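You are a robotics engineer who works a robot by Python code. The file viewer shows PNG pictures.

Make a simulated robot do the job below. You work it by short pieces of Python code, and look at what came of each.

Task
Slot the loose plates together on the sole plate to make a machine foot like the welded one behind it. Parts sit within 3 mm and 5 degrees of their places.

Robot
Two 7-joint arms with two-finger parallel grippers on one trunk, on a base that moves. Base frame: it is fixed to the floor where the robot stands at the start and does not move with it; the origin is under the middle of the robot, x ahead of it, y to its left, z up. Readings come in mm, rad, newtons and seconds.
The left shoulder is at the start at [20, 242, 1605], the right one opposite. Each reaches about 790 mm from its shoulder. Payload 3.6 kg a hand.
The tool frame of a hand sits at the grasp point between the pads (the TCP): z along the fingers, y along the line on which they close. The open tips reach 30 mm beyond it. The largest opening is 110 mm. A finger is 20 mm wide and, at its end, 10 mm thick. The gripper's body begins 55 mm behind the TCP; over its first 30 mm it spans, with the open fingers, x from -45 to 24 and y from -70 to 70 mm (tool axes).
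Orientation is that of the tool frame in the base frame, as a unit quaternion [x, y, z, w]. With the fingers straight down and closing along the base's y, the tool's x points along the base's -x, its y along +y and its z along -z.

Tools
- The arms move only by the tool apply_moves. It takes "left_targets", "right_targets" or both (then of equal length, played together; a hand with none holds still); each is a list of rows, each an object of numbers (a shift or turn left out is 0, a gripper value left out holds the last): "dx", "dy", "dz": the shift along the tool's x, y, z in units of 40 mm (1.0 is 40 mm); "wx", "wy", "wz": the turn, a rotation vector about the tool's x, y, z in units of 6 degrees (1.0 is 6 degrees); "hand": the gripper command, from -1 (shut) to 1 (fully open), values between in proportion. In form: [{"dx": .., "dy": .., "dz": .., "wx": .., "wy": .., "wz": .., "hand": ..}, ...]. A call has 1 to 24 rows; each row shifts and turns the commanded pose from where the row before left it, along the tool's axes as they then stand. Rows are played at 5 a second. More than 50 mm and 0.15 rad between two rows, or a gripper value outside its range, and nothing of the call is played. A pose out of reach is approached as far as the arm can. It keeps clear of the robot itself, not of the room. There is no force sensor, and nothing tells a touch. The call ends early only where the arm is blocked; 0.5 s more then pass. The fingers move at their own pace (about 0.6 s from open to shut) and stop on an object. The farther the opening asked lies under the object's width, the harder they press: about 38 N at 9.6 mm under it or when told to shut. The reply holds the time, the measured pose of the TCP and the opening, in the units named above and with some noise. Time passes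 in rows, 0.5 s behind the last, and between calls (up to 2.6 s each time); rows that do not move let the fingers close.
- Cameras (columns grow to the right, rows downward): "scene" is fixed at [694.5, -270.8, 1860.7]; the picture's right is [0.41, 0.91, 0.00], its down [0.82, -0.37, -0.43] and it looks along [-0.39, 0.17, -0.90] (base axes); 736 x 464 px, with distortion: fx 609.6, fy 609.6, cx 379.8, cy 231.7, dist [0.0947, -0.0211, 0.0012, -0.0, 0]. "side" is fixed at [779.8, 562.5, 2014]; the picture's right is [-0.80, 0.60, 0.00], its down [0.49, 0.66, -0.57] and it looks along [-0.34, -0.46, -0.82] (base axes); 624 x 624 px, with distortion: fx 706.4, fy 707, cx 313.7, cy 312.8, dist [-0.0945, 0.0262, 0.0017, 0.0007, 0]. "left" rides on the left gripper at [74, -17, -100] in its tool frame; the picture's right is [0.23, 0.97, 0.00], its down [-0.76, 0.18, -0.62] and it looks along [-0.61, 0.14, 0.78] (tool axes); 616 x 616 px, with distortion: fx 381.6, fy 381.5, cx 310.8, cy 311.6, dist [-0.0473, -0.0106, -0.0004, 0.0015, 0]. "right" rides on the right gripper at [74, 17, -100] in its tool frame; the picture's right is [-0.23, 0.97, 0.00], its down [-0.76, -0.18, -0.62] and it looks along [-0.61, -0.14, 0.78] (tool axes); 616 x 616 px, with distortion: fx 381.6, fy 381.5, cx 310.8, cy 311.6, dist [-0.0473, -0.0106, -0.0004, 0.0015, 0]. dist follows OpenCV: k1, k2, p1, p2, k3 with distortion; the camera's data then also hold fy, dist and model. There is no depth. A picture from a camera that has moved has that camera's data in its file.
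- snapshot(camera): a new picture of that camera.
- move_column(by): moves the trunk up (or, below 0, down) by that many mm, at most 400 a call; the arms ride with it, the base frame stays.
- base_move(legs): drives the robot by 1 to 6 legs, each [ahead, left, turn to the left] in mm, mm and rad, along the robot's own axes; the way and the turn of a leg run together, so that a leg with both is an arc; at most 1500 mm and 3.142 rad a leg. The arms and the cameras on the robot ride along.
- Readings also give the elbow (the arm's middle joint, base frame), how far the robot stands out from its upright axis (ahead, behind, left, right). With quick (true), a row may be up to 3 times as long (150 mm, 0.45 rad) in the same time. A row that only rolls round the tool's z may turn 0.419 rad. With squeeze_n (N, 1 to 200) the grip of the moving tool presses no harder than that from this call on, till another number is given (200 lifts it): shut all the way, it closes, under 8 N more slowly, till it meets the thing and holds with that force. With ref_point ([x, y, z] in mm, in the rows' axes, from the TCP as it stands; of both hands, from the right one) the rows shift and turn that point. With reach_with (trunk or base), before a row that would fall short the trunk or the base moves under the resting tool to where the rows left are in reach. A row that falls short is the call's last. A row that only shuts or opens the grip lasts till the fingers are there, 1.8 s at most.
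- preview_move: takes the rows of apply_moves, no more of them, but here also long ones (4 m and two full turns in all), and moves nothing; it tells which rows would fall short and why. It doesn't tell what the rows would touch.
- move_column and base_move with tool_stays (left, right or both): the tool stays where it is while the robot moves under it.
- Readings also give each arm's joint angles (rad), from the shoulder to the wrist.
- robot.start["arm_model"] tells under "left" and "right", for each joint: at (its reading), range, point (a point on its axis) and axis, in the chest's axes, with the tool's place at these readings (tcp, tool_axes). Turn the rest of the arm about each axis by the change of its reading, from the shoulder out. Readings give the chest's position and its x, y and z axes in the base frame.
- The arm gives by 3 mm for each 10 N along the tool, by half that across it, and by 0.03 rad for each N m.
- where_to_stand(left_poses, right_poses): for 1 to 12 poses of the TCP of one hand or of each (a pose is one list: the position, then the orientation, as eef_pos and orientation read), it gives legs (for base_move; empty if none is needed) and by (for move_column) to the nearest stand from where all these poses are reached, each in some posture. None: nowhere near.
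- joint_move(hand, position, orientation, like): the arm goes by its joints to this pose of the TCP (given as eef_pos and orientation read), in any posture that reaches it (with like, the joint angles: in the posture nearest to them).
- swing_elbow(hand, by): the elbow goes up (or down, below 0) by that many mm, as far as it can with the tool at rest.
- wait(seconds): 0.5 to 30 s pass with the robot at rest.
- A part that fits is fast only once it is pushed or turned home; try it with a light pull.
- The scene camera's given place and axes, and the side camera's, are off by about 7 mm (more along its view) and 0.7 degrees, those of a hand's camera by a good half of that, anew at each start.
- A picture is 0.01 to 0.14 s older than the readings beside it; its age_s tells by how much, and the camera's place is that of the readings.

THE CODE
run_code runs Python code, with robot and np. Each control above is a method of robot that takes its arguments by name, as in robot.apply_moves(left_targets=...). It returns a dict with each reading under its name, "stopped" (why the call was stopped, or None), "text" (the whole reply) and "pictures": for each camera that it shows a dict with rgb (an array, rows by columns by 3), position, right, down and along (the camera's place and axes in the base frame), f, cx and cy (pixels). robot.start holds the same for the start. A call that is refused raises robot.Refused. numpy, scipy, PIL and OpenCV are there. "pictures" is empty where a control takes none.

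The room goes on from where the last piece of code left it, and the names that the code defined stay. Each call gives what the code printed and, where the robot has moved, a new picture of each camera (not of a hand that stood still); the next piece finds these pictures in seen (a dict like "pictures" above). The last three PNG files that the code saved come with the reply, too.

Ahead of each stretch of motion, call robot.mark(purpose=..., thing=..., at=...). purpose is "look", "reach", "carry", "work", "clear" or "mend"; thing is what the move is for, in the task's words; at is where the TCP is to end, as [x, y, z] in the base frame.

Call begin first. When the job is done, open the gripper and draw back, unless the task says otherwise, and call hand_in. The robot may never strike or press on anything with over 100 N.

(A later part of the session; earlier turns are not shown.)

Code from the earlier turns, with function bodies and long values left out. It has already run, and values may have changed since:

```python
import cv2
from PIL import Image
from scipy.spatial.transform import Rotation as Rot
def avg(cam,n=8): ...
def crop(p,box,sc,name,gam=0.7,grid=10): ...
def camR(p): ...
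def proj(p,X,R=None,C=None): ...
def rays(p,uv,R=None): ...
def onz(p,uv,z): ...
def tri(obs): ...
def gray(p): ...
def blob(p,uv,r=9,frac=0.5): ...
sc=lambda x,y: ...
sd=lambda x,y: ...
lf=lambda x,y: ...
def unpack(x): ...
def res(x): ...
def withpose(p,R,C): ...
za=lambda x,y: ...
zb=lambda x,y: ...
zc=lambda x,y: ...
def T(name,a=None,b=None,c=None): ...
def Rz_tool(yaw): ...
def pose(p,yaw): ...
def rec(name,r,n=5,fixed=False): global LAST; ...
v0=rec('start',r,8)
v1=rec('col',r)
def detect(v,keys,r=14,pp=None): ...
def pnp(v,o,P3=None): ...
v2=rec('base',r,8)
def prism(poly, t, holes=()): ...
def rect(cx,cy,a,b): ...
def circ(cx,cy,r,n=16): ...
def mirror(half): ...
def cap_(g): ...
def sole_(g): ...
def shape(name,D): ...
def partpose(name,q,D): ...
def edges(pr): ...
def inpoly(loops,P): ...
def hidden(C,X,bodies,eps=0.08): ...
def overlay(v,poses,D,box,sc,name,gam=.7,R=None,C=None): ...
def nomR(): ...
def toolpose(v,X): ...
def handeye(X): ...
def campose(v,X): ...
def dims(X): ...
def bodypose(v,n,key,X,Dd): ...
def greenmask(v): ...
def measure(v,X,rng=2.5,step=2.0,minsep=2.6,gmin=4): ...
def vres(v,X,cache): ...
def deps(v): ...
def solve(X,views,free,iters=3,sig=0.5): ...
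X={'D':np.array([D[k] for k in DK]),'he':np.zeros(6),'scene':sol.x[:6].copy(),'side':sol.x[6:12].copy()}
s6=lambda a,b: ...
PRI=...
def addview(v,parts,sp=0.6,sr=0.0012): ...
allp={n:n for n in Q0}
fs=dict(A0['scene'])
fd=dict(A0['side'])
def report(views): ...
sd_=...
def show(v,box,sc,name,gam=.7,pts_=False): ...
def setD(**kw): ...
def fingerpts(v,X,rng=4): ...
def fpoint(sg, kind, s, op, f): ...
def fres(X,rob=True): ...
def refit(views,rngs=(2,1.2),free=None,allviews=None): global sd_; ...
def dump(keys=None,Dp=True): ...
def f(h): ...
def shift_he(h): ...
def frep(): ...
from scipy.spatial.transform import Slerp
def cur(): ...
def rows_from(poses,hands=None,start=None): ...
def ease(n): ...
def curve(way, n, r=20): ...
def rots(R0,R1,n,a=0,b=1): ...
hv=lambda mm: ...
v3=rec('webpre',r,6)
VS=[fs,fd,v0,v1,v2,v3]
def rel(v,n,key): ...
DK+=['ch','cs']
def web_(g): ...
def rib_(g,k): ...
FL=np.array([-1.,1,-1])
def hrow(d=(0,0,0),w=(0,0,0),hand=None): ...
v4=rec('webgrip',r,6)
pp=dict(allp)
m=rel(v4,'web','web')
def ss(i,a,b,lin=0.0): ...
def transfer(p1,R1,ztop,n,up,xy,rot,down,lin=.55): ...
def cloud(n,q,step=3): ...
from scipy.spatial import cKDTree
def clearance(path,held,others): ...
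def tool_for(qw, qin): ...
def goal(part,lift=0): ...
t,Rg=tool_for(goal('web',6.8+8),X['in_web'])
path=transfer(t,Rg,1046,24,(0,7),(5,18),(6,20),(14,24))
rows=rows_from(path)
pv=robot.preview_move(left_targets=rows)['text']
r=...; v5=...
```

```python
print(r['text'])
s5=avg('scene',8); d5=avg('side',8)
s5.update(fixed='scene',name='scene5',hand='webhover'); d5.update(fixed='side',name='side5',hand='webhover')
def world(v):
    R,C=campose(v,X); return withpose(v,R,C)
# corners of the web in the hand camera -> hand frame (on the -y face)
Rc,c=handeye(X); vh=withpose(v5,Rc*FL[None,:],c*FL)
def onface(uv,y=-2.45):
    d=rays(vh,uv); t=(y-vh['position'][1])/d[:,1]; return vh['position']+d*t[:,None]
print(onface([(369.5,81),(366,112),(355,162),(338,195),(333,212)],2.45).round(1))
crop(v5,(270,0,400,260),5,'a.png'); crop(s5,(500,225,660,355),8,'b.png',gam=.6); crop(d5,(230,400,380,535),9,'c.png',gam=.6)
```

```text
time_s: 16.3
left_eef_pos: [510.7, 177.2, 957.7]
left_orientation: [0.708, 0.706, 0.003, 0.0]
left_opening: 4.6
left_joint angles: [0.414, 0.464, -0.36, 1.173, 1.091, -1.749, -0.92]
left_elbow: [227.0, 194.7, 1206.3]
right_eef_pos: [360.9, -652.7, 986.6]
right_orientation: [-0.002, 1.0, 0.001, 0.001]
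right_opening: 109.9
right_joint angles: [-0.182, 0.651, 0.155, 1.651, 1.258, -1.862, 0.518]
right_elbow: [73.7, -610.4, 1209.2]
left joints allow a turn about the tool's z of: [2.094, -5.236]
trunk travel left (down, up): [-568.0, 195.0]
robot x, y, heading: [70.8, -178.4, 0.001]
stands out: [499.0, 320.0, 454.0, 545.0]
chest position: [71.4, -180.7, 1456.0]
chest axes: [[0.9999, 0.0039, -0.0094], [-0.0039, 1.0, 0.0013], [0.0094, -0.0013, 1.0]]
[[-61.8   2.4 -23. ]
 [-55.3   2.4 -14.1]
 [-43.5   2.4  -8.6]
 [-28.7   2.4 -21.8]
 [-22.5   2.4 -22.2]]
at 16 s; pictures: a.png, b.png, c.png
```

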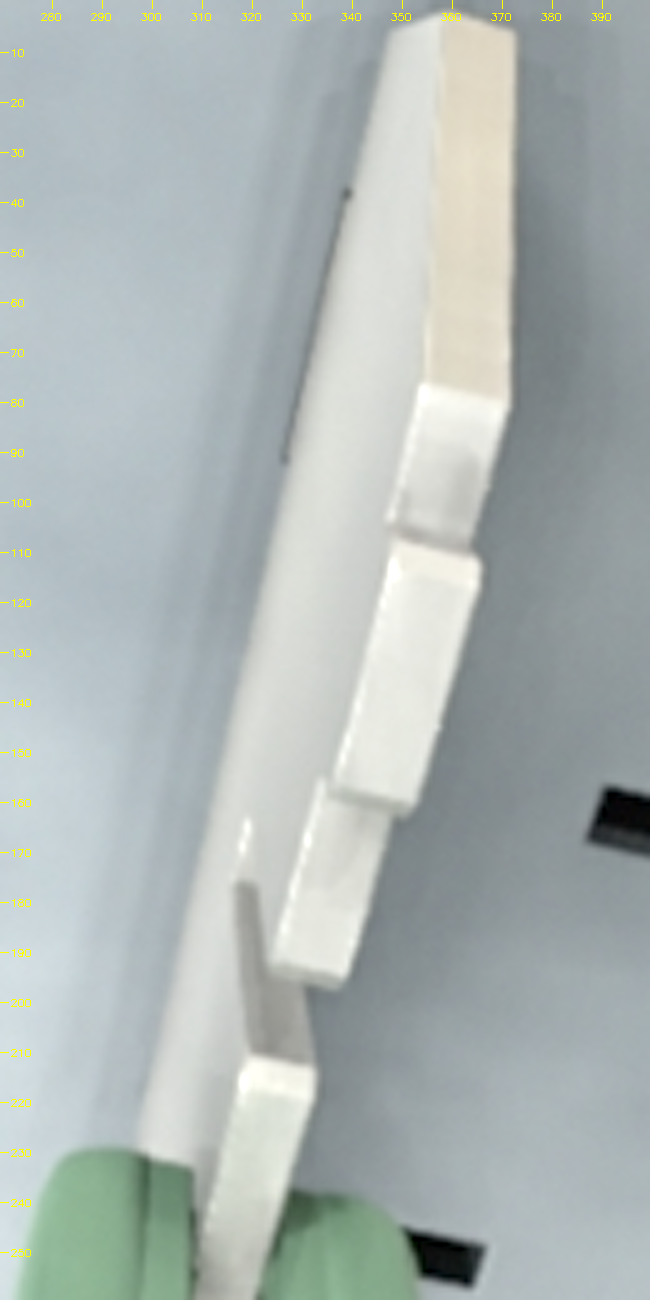

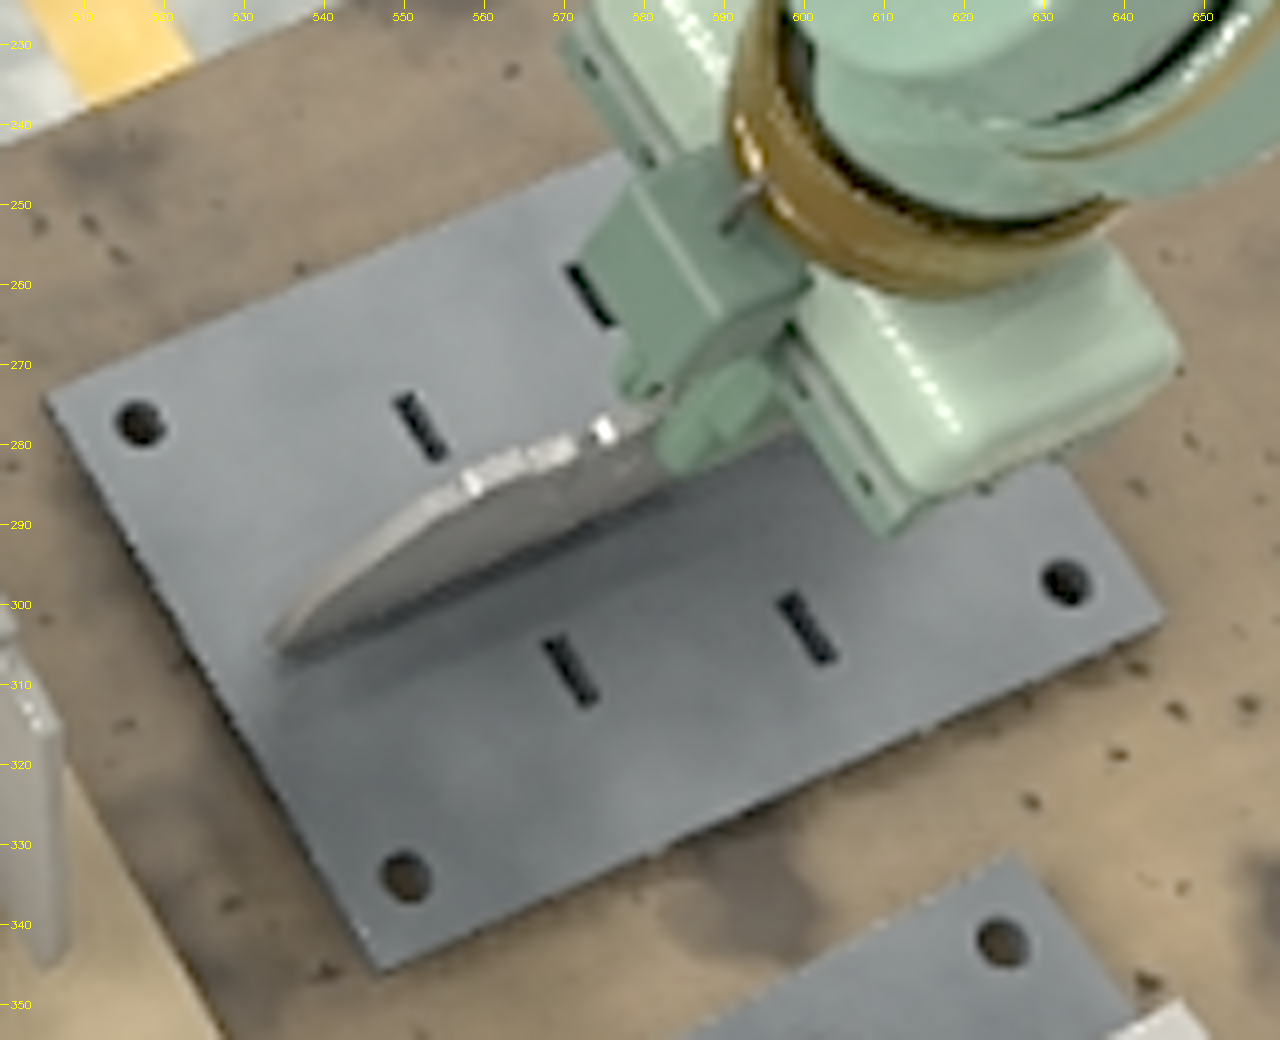

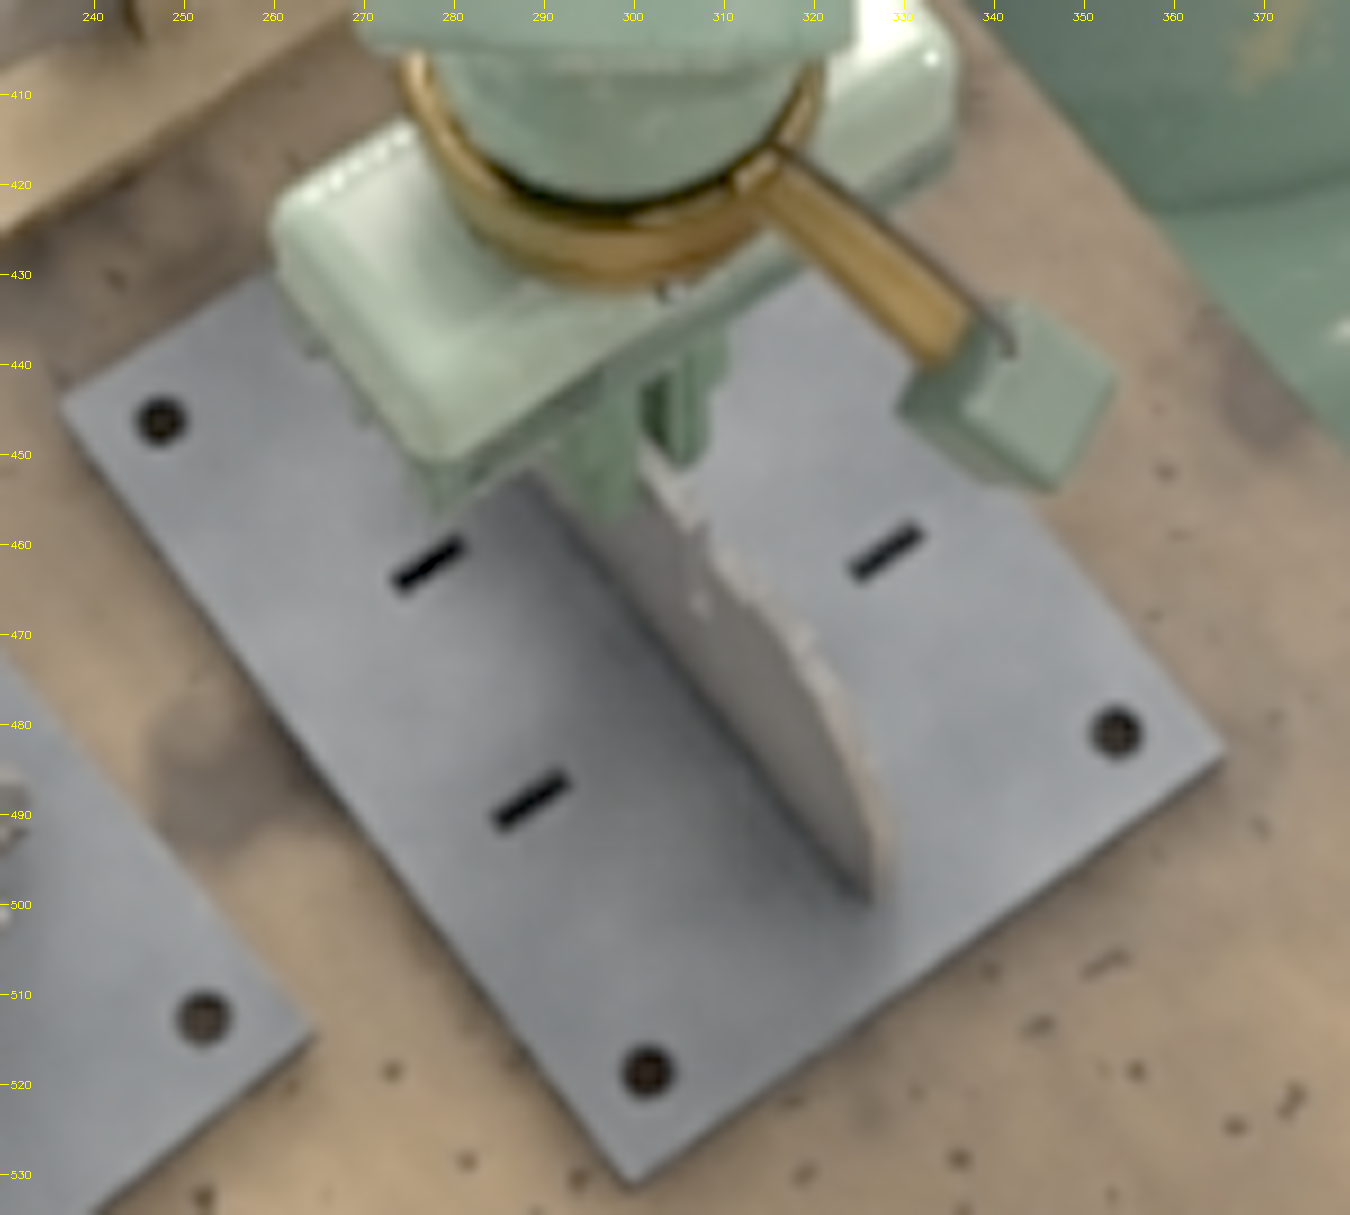

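```python
def newpose(key,q,s):
    X[key]=np.array(q,float).copy(); PRI[key]=(X[key].copy(),np.array(s,float))
newpose('sole5',X['sole'],[5,5,.05,.0003,.0003,.03]); newpose('web5',goal('web'),[5,5,5,.03,.03,.03])
for n in('ribA','ribB','cap'): newpose(n+'5',X[n],[3,3,.3,.01,.002,.02] if n!='cap' else [3,3,.1,.0003,.0003,.02])
p5=dict(sole='sole5',web='web5',ribA='ribA5',ribB='ribB5',cap='cap5')
s5['excl']=[[(566,220),(650,220),(650,270),(612,293),(596,280),(584,286),(570,262)]]; d5['excl']=[[(258,400),(356,400),(356,456),(330,448),(312,440),(310,455),(295,460),(276,459),(258,430)]]
for v in(s5,d5): addview(v,p5); v.pop('hand',None)
refit([s5,d5],(2.5,1.5,1.2),free=list(p5.values())); report([s5,d5])
for k in p5.values(): print(k,X[k].round(4),(X[k]-(X[k[:-1]] if k!='web5' else goal('web'))).round(4))
addview(v5,dict(sole='sole5',web='web5'),sp=3,sr=.004); X['dv_webhover'][:3]=[-.8,-2.4,0]
refit([v5],(5,3,2,1.5),free=['dv_webhover']); report([v5])
refit([v5,s5,d5],(2,1.5,1.2),free=['dv_webhover','web5','sole5']); report([v5,s5,d5])
def inpart(qa,qb):
    R=Rot.from_rotvec(qb[3:]); return np.r_[qa[:3]-qb[:3],(Rot.from_rotvec(qa[3:])*R.inv()).as_rotvec()]
def goal(part,lift=0,sole='sole'):
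    Dd=dims(X); s=X[sole]; Rs=Rot.from_rotvec(s[3:])
    off={'web':(0,0,Dd['H']),'ribA':(0,Dd['su'],Dd['H']),'ribB':(0,-Dd['su'],Dd['H']),'cap':(0,0,Dd['H']+Dd['ct'])}[part]
    yaw=-90 if part in('web','cap') else 0
    return np.r_[s[:3]+Rs.apply(np.array(off)+[0,0,lift]),(Rs*Rot.from_euler('z',yaw,degrees=True)).as_rotvec()]
print('web - home',inpart(X['web5'],goal('web',0,'sole5')).round(4),'in hand',rel(v5,'web','web5').round(4))
show(v5,(160,0,530,350),3.6,'a.png'); show(s5,(500,225,660,355),8,'b.png',gam=.6); show(d5,(230,400,380,535),9,'c.png',gam=.6)
```

```text
scene5 788 med|r| 0.147 out 0.02 []
side5 392 med|r| 0.142 out 0.03 []
sole5 [508.7315 175.7094 868.6088  -0.0002  -0.0001  -0.0014] [-0.0481  0.0254 -0.0018  0.     -0.      0.0004]
web5 [509.8931 175.6373 938.8962  -0.0117   0.0112  -1.5718] [ 1.1204 -0.0604  0.8485 -0.0116  0.0115  0.0009]
ribA5 [496.2691 -78.2447 946.1812  -0.0019   0.0006   0.0031] [ 0.1358  0.008   0.0827 -0.0006 -0.      0.0053]
ribB5 [496.7373  19.4084 946.5741  -0.0228   0.0001  -0.0052] [ 0.5915  2.1814  0.0507 -0.0241 -0.     -0.0035]
cap5 [ 495.759  -145.0015  884.5657    0.0001   -0.0001   -0.0016] [-0.1143 -0.0108  0.0013  0.     -0.     -0.0006]
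webhover 1410 med|r| 0.158 out 0.06 [-0.7582 -2.2757  0.2053 -0.0011  0.0015  0.0017]
webhover 1403 med|r| 0.138 out 0.05 [-0.8549 -2.1783  0.2035 -0.0018  0.0003  0.0016]
scene5 781 med|r| 0.149 out 0.02 []
side5 395 med|r| 0.137 out 0.06 []
web - home [1.0445 0.0564 0.9741 0.0001 0.015  0.001 ] in hand [ -0.7403  -0.1071 -18.8849  -0.0189  -0.0025   0.0005]
at 16 s; pictures: a.png, b.png, c.png
```

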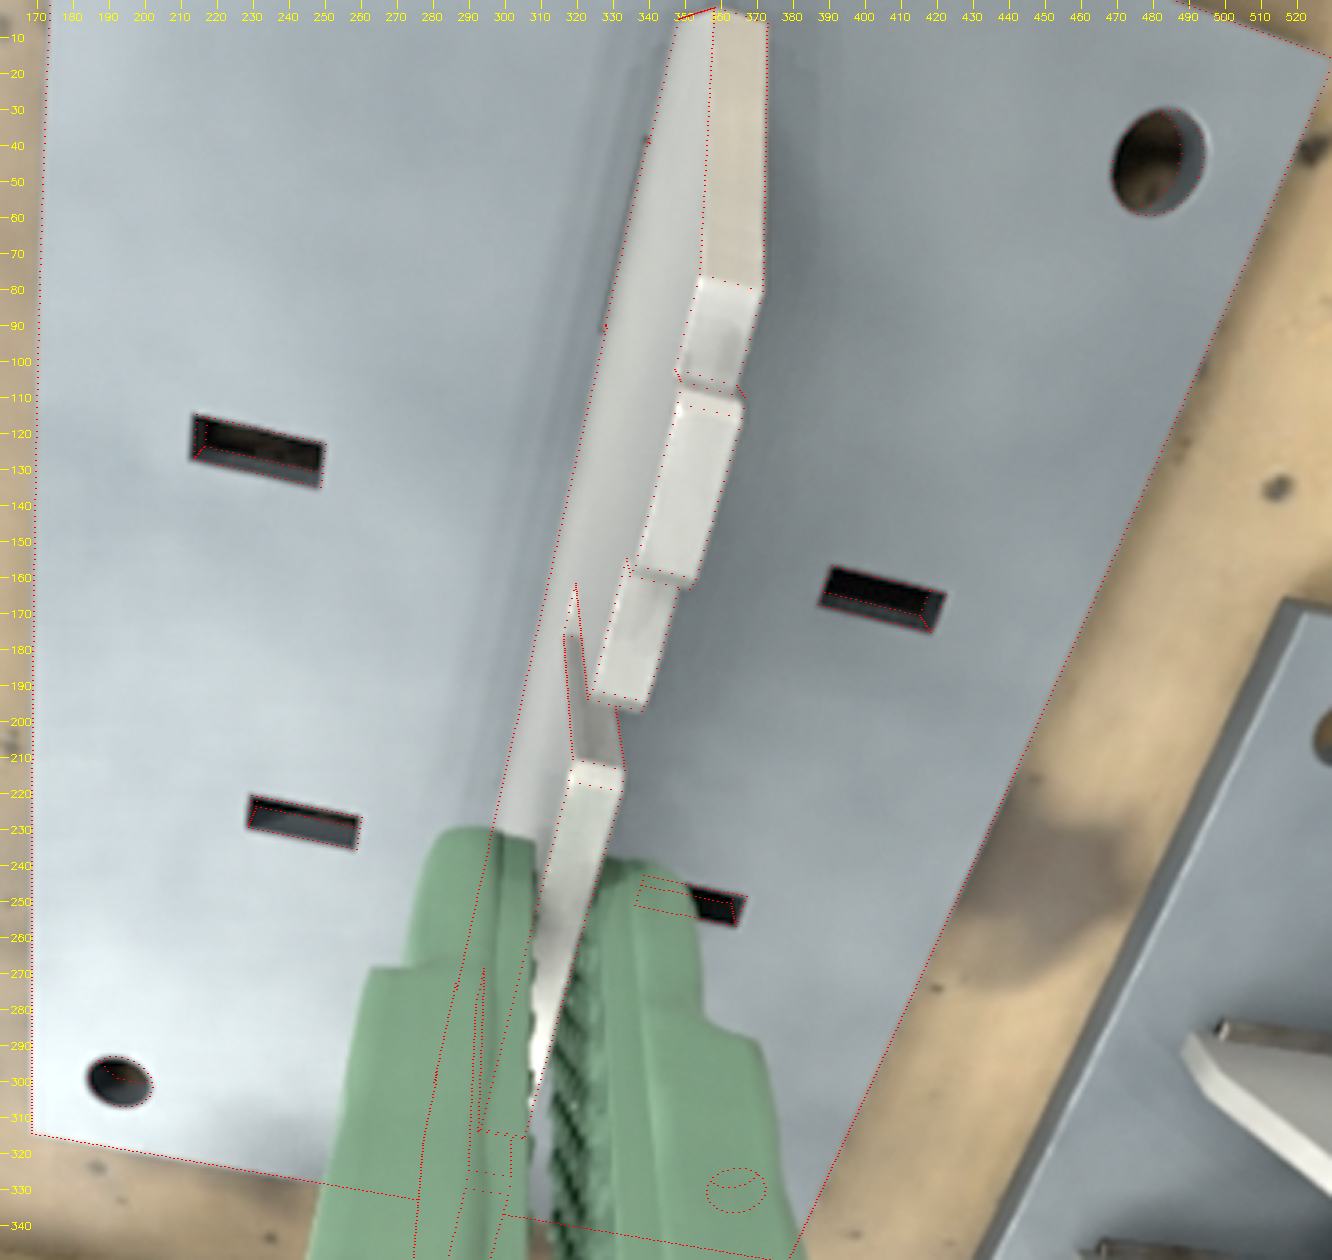

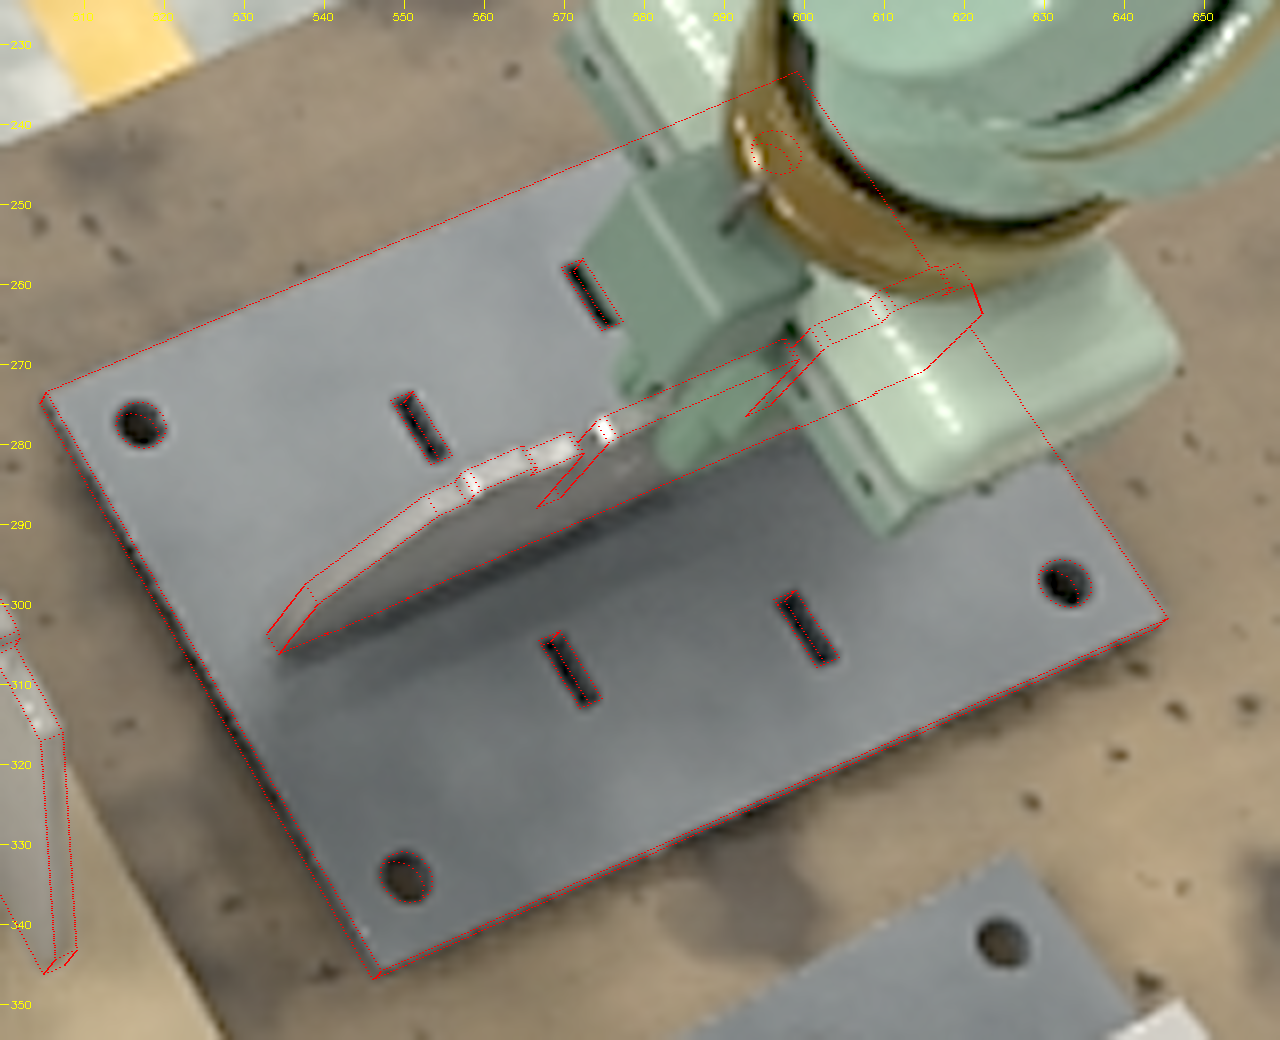

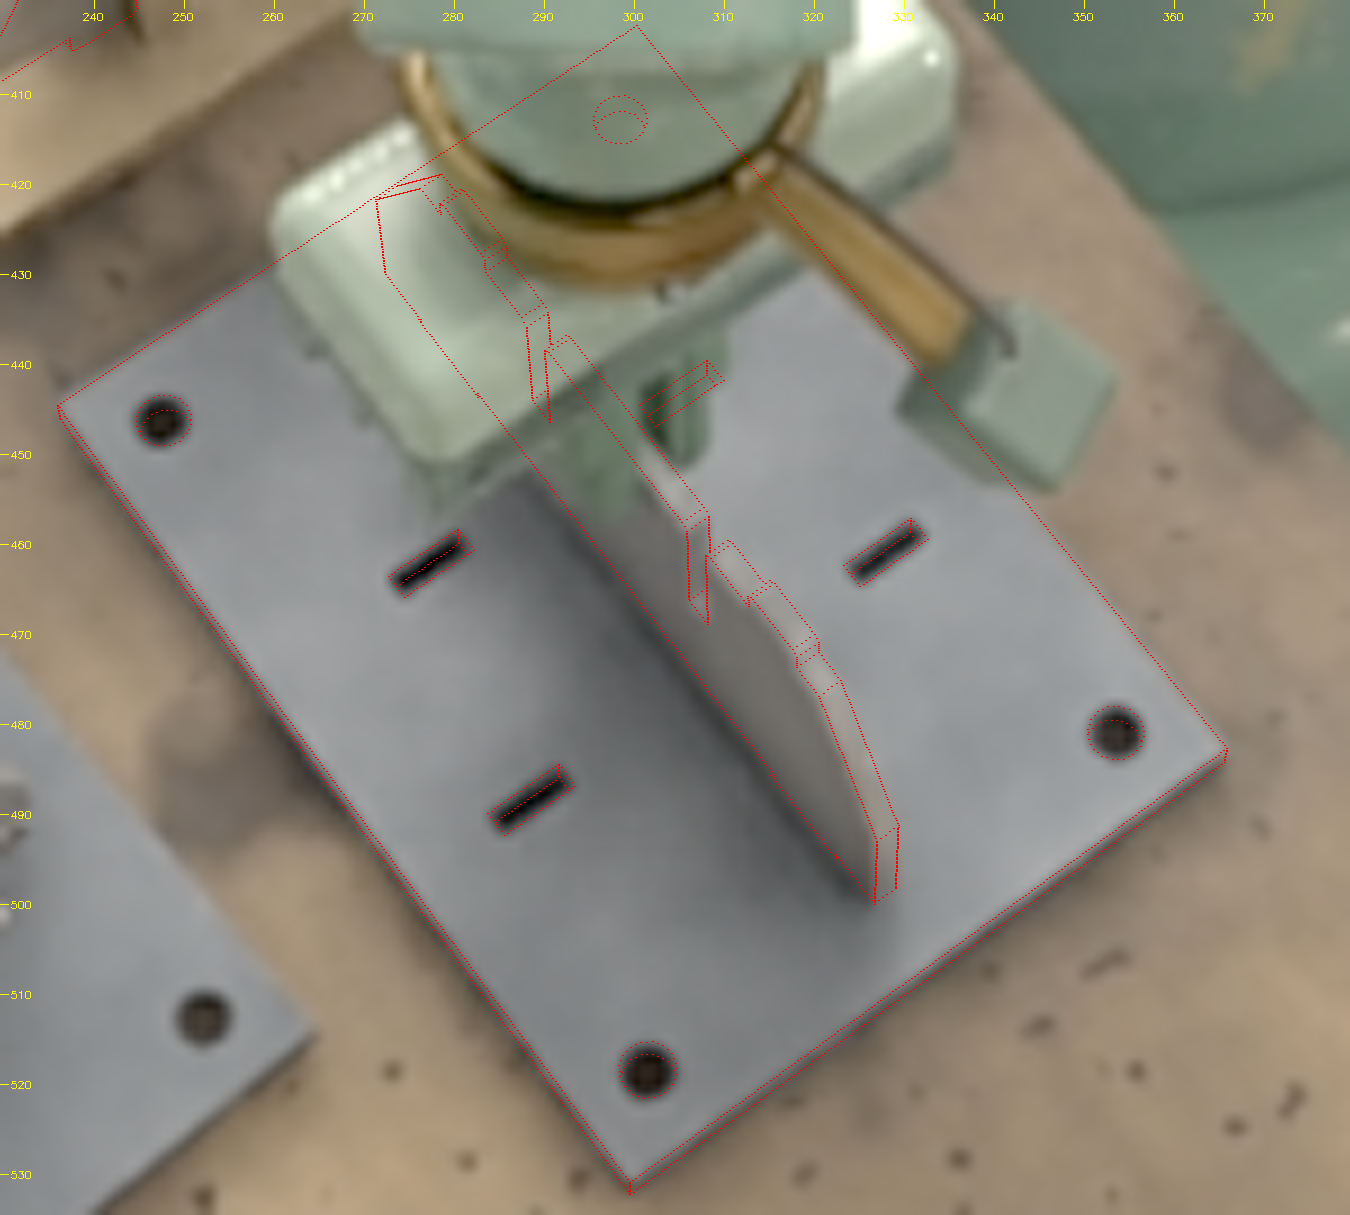

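```python
def pair(a,b,box,sc,name,gam=.7):
    A=crop(a,box,sc,name,gam);B=crop(b,box,sc,name,gam)
    d=cv2.resize((b['f32']-a['f32'])[box[1]:box[3],box[0]:box[2]].astype(np.float32),None,fx=sc,fy=sc,interpolation=cv2.INTER_CUBIC)
    Image.fromarray(np.concatenate([A,B,np.clip(128+3*d,0,255).astype(np.uint8)],1)).save(name)
pair(fs,s5,(415,270,520,380),5,'a.png'); pair(fd,d5,(190,320,295,420),5,'b.png')
show(s5,(415,270,520,380),10,'c.png')
```

```text
at 16 s; pictures: a.png, b.png, c.png
```

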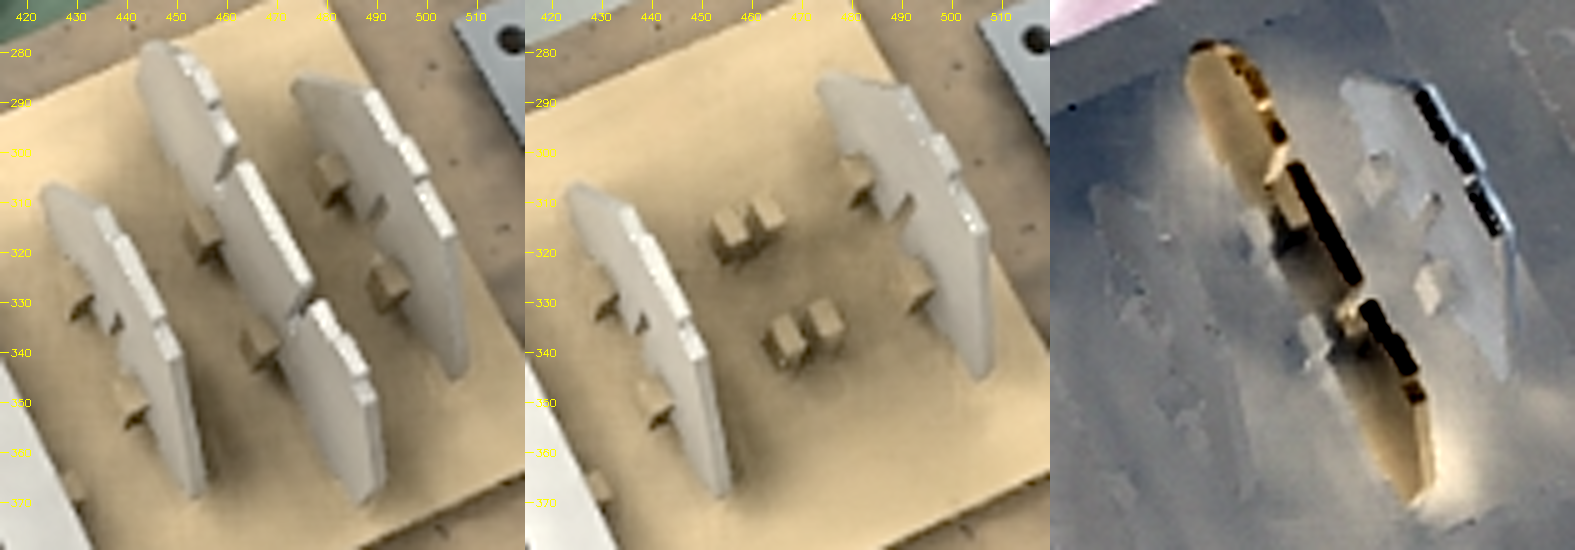

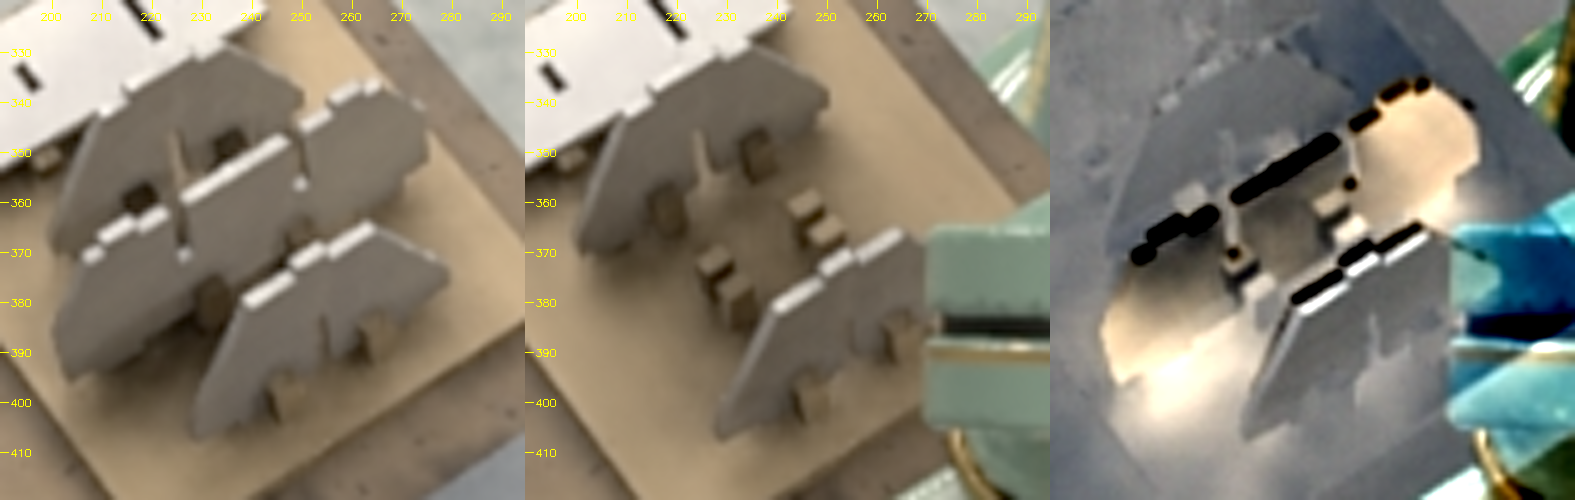

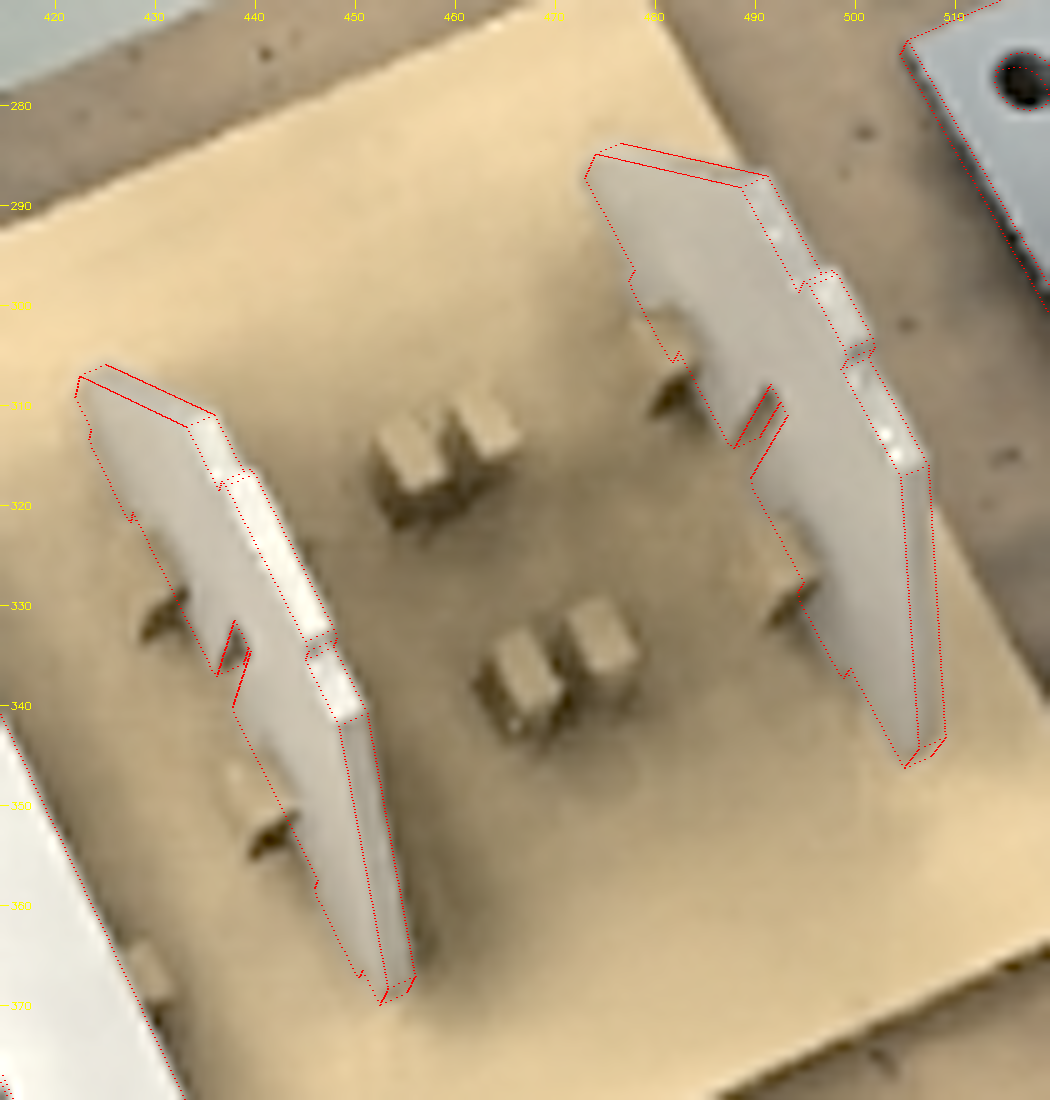

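```python
VS=[fs,fd,v0,v1,v2,v3,s5,d5,v5]
PRI['dv_webhover']=(np.zeros(6),s6(.8,.0015))
for v in(s5,d5,v5): v['parts'].update(sole='sole')
for v in(s5,d5): v['parts'].update(cap='cap',ribA='ribA')
refit(VS,(1.5,1.2),free=[k for k in X if k not in('in_web','sole5','cap5','ribA5','dv_webgrip')]); report(VS); dump(['he','sole','web5','ribA','ribB','ribB5','cap','fing'])
print('web - home',inpart(X['web5'],goal('web')).round(4))
cmd=(t.copy(),Rg)     # last commanded pose
def transfer(p1,R1,ztop,n,up,xy,rot,down,lin=.55,start=None):
    p0,R0=cur() if start is None else start; out=[]; sl=Slerp([0,1],Rot.concatenate([R0,R1]))
    for i in range(1,n+1):
        s=ss(i,*xy,.15); z=p0[2]+(ztop-p0[2])*ss(i,*up,.1)+(p1[2]-ztop)*ss(i,*down,.1)
        out.append((np.r_[p0[:2]+(p1[:2]-p0[:2])*s,z],sl(ss(i,*rot,lin))))
    return out
# let go: open while taking the pressure off, then draw straight up
pth=[(cmd[0]+[0,0,dz],cmd[1]) for dz in(4,9,14,22,36,50)]
robot.mark(purpose='clear',thing='long web plate',at=pth[-1][0].tolist())
r=robot.apply_moves(left_targets=rows_from(pth,[hv(28)]*6,start=cmd)); LAST=r
print(r['left_eef_pos'],r['left_orientation'],r['left_opening'],r['chest position'],'aimed',pth[-1][0])
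v6=rec('webfree',r,5)
```

```text
scene0 902 med|r| 0.138 out 0.03 []
side0 458 med|r| 0.139 out 0.02 []
start 1026 med|r| 0.123 out 0.02 [-0.3706 -0.0067  0.1632  0.0003  0.0008 -0.0008]
col 1016 med|r| 0.109 out 0.00 [-0.2109 -0.3219  0.2242  0.0008  0.0014 -0.0009]
base 1847 med|r| 0.136 out 0.03 [ 0.9868  0.4346  0.1992  0.0008 -0.0003 -0.0009]
webpre 3410 med|r| 0.134 out 0.04 [-0.439   0.5484 -0.7023 -0.0021 -0.0004  0.0011]
scene5 789 med|r| 0.162 out 0.03 []
side5 389 med|r| 0.161 out 0.03 []
webhover 1404 med|r| 0.109 out 0.02 [-0.1909 -1.1343 -0.0748 -0.0022  0.0001  0.0013]
he [-2.1141  1.2623  3.1249  0.0048  0.0037  0.0046] [0.4115 0.1578 0.5704 0.0007 0.0007 0.0011]
sole [509.4959 176.0995 867.9747   0.0001  -0.0003  -0.0019] [0.4646 0.3541 0.644  0.0004 0.0004 0.0012]
web5 [510.5021 176.1597 938.2495  -0.0104   0.0119  -1.5712] [0.466  0.3635 0.6392 0.002  0.002  0.0013]
ribA [496.8723 -78.215  945.4766  -0.0008   0.0005  -0.0018] [0.4905 0.3626 0.6075 0.0008 0.0008 0.0013]
ribB [496.8777  17.381  945.9313   0.0016   0.0001  -0.0016] [0.4558 0.3019 0.5987 0.001  0.0008 0.0013]
ribB5 [497.3201  19.4192 946.5561  -0.0189   0.0001  -0.003 ] [0.9372 0.4152 0.2904 0.0054 0.002  0.0074]
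cap [ 496.6429 -145.0086  883.8272    0.0001   -0.0001   -0.0007] [0.524  0.4392 0.6466 0.0005 0.0005 0.0013]
fing [ 29.9854 -10.3221   0.8651] [0.553  0.3949 0.0812]
{'t': 4.89, 'H': 69.54, 'tt': 6.13, 'tb': 6.77, 'wL': 79.41, 'wh': 34.12, 'wT': 61.71, 'wtu': 47.9, 'wtw': 14.39, 'wbu': 57.8, 'wbw': 19.42, 'su': 24.91, 'sw': 5.6, 'sd': 35.35, 'rL': 55.74, 'rh': 11.76, 'rT': 25.98, 'aw': 29.42, 'bw': 13.93, 'abu': 41.79, 'bbu': 29.8, 'rbw': 15.91, 'cL': 131.32, 'cW': 55.58, 'ct': 4.87, 'csw': 5.78, 'cwl': 14.59, 'cal': 30.77, 'cbl': 14.71, 'sL': 189.33, 'sW': 139.07, 'st': 7.17, 'ssw': 5.46, 'swl': 20.31, 'srl': 16.42, 'hu': 79.75, 'hv': 54.7, 'hr': 5.44, 'ch': 1.25, 'cs': 1.48}
web - home [1.0288 0.0637 0.7304 0.0009 0.0145 0.0014]
[509.2, 176.8, 994.4] [0.708, 0.706, 0.001, 0.001] 27.6 [75.4, -179.8, 1455.1] aimed [508.85051757 175.38143811 993.13693094]
webfree tcp [509.2 176.8 994.4] quat [0.708 0.706 0.001 0.001] open 27.6 stopped None cam in tool [ 76.05 -16.94 -98.45] j [0.391, 0.508, -0.328, 1.332, 1.201, -1.916, -0.799] chest [75.4, -179.8, 1455.1]
at 18 s; pictures: scene, left, side
```

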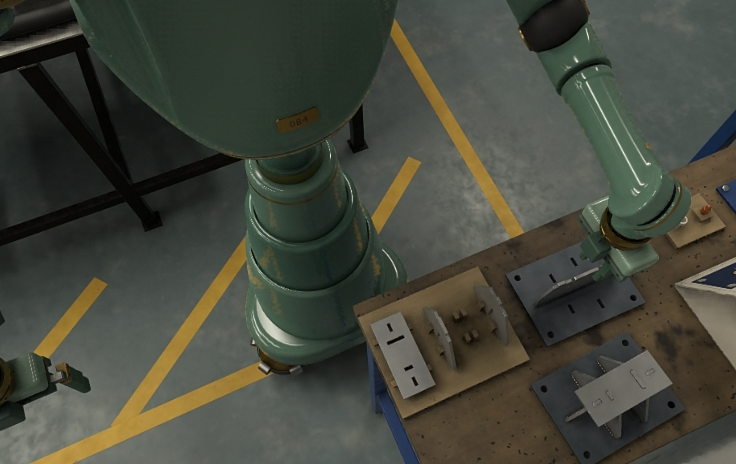

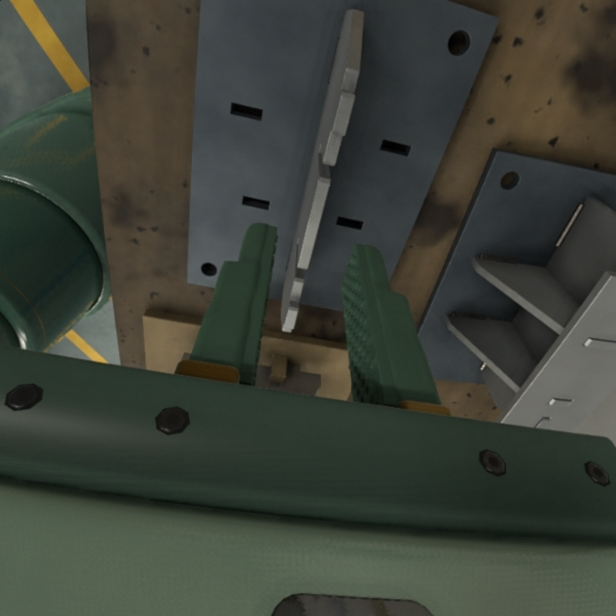

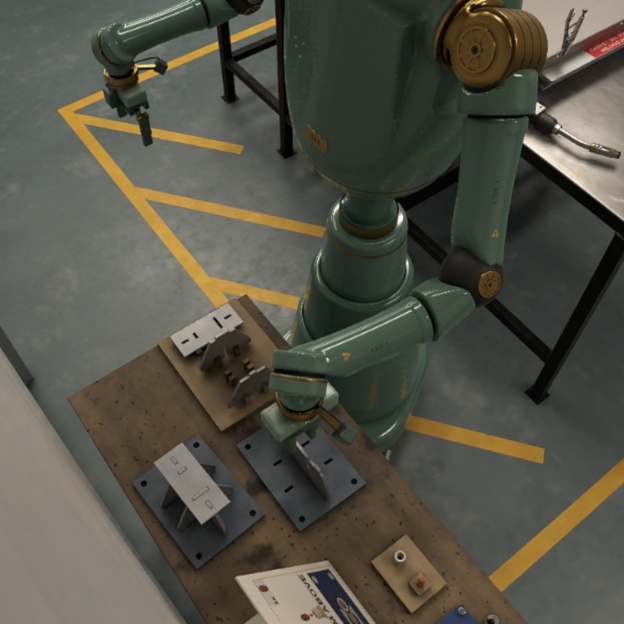

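```python
newpose('web6',goal('web'),[5,5,5,.03,.03,.03])
addview(v6,dict(sole='sole',web='web6'),sp=.8,sr=.0015)
refit([v6],(5,3,2,1.2),free=['dv_webfree','web6']); report([v6]); print('web - home',inpart(X['web6'],goal('web')).round(4),sd_['web6'].round(4))
show(v6,(180,0,500,340),3.6,'a.png')
gB=X['ribB'].copy(); gB[0]=X['ribB5'][0]; gB[3:5]=0
t,Rg=tool_for(gB,np.r_[-16,0,9,0,0,0]); print(t)
path=transfer(t,Rg,1000,19,(0,4),(0,13),(0,14),(12,19))
print(np.array([p for p,_ in path]).round(0)[8:])
rows=rows_from(path,[hv(28)]*len(path)); pv=robot.preview_move(left_targets=rows)['text']; print(pv)
if 'every row' in pv:
    robot.mark(purpose='reach',thing='rib plate with the short top tab',at=t.tolist())
    r=robot.apply_moves(left_targets=rows)
    v7=rec('Bpre',r,6)
    newpose('ribB7',X['ribB5'],[2,2,.3,.03,.001,.02])
    addview(v7,dict(sole='sole',web='web6',ribA='ribA',ribB='ribB7',cap='cap'),sp=.8,sr=.0015)
    refit([v7],(6,4,2.5,1.5,1.2),free=['dv_Bpre','ribB7']); report([v7]); print(X['ribB7'].round(4),rel(v7,'ribB','ribB7').round(4),rel(v7,'ribB','ribB').round(4))
    show(v7,(0,0,616,420),2.3,'b.png')
```

```text
webfree 1462 med|r| 0.113 out 0.03 [-0.5357  0.3896 -0.3557 -0.0036  0.0004  0.0016]
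web - home [-0.1346 -0.0761  0.7965  0.0031 -0.0019  0.0015] [0.0865 0.0715 0.1159 0.0014 0.0015 0.0004]
[513.32010687  17.35473106 936.93130447]
[[ 512.   55. 1000.]
 [ 513.   41. 1000.]
 [ 513.   30. 1000.]
 [ 513.   21. 1000.]
 [ 513.   17.  996.]
 [ 513.   17.  987.]
 [ 513.   17.  975.]
 [ 513.   17.  962.]
 [ 513.   17.  950.]
 [ 513.   17.  941.]
 [ 513.   17.  937.]]
every row is in reach
Bpre tcp [514.   16.7 935.9] quat [ 0.003  1.     0.    -0.003] open 27.6 stopped None cam in tool [ 72.1  -16.53 -99.77] j [0.389, 0.052, -0.264, 1.141, 0.716, -1.817, 0.778] chest [75.3, -179.1, 1456.3]
Bpre 1767 med|r| 0.183 out 0.05 [-1.1477 -0.6193 -0.1134 -0.0008 -0.0012  0.0008]
[496.6936  20.1831 945.8244  -0.0386  -0.0001   0.0007] [-16.2274   4.011    9.9636  -0.0378  -0.005    0.0058] [-16.0294   1.2097  10.0693   0.0024  -0.0047   0.0035]
at 22 s; pictures: scene, left, side, a.png, b.png
```

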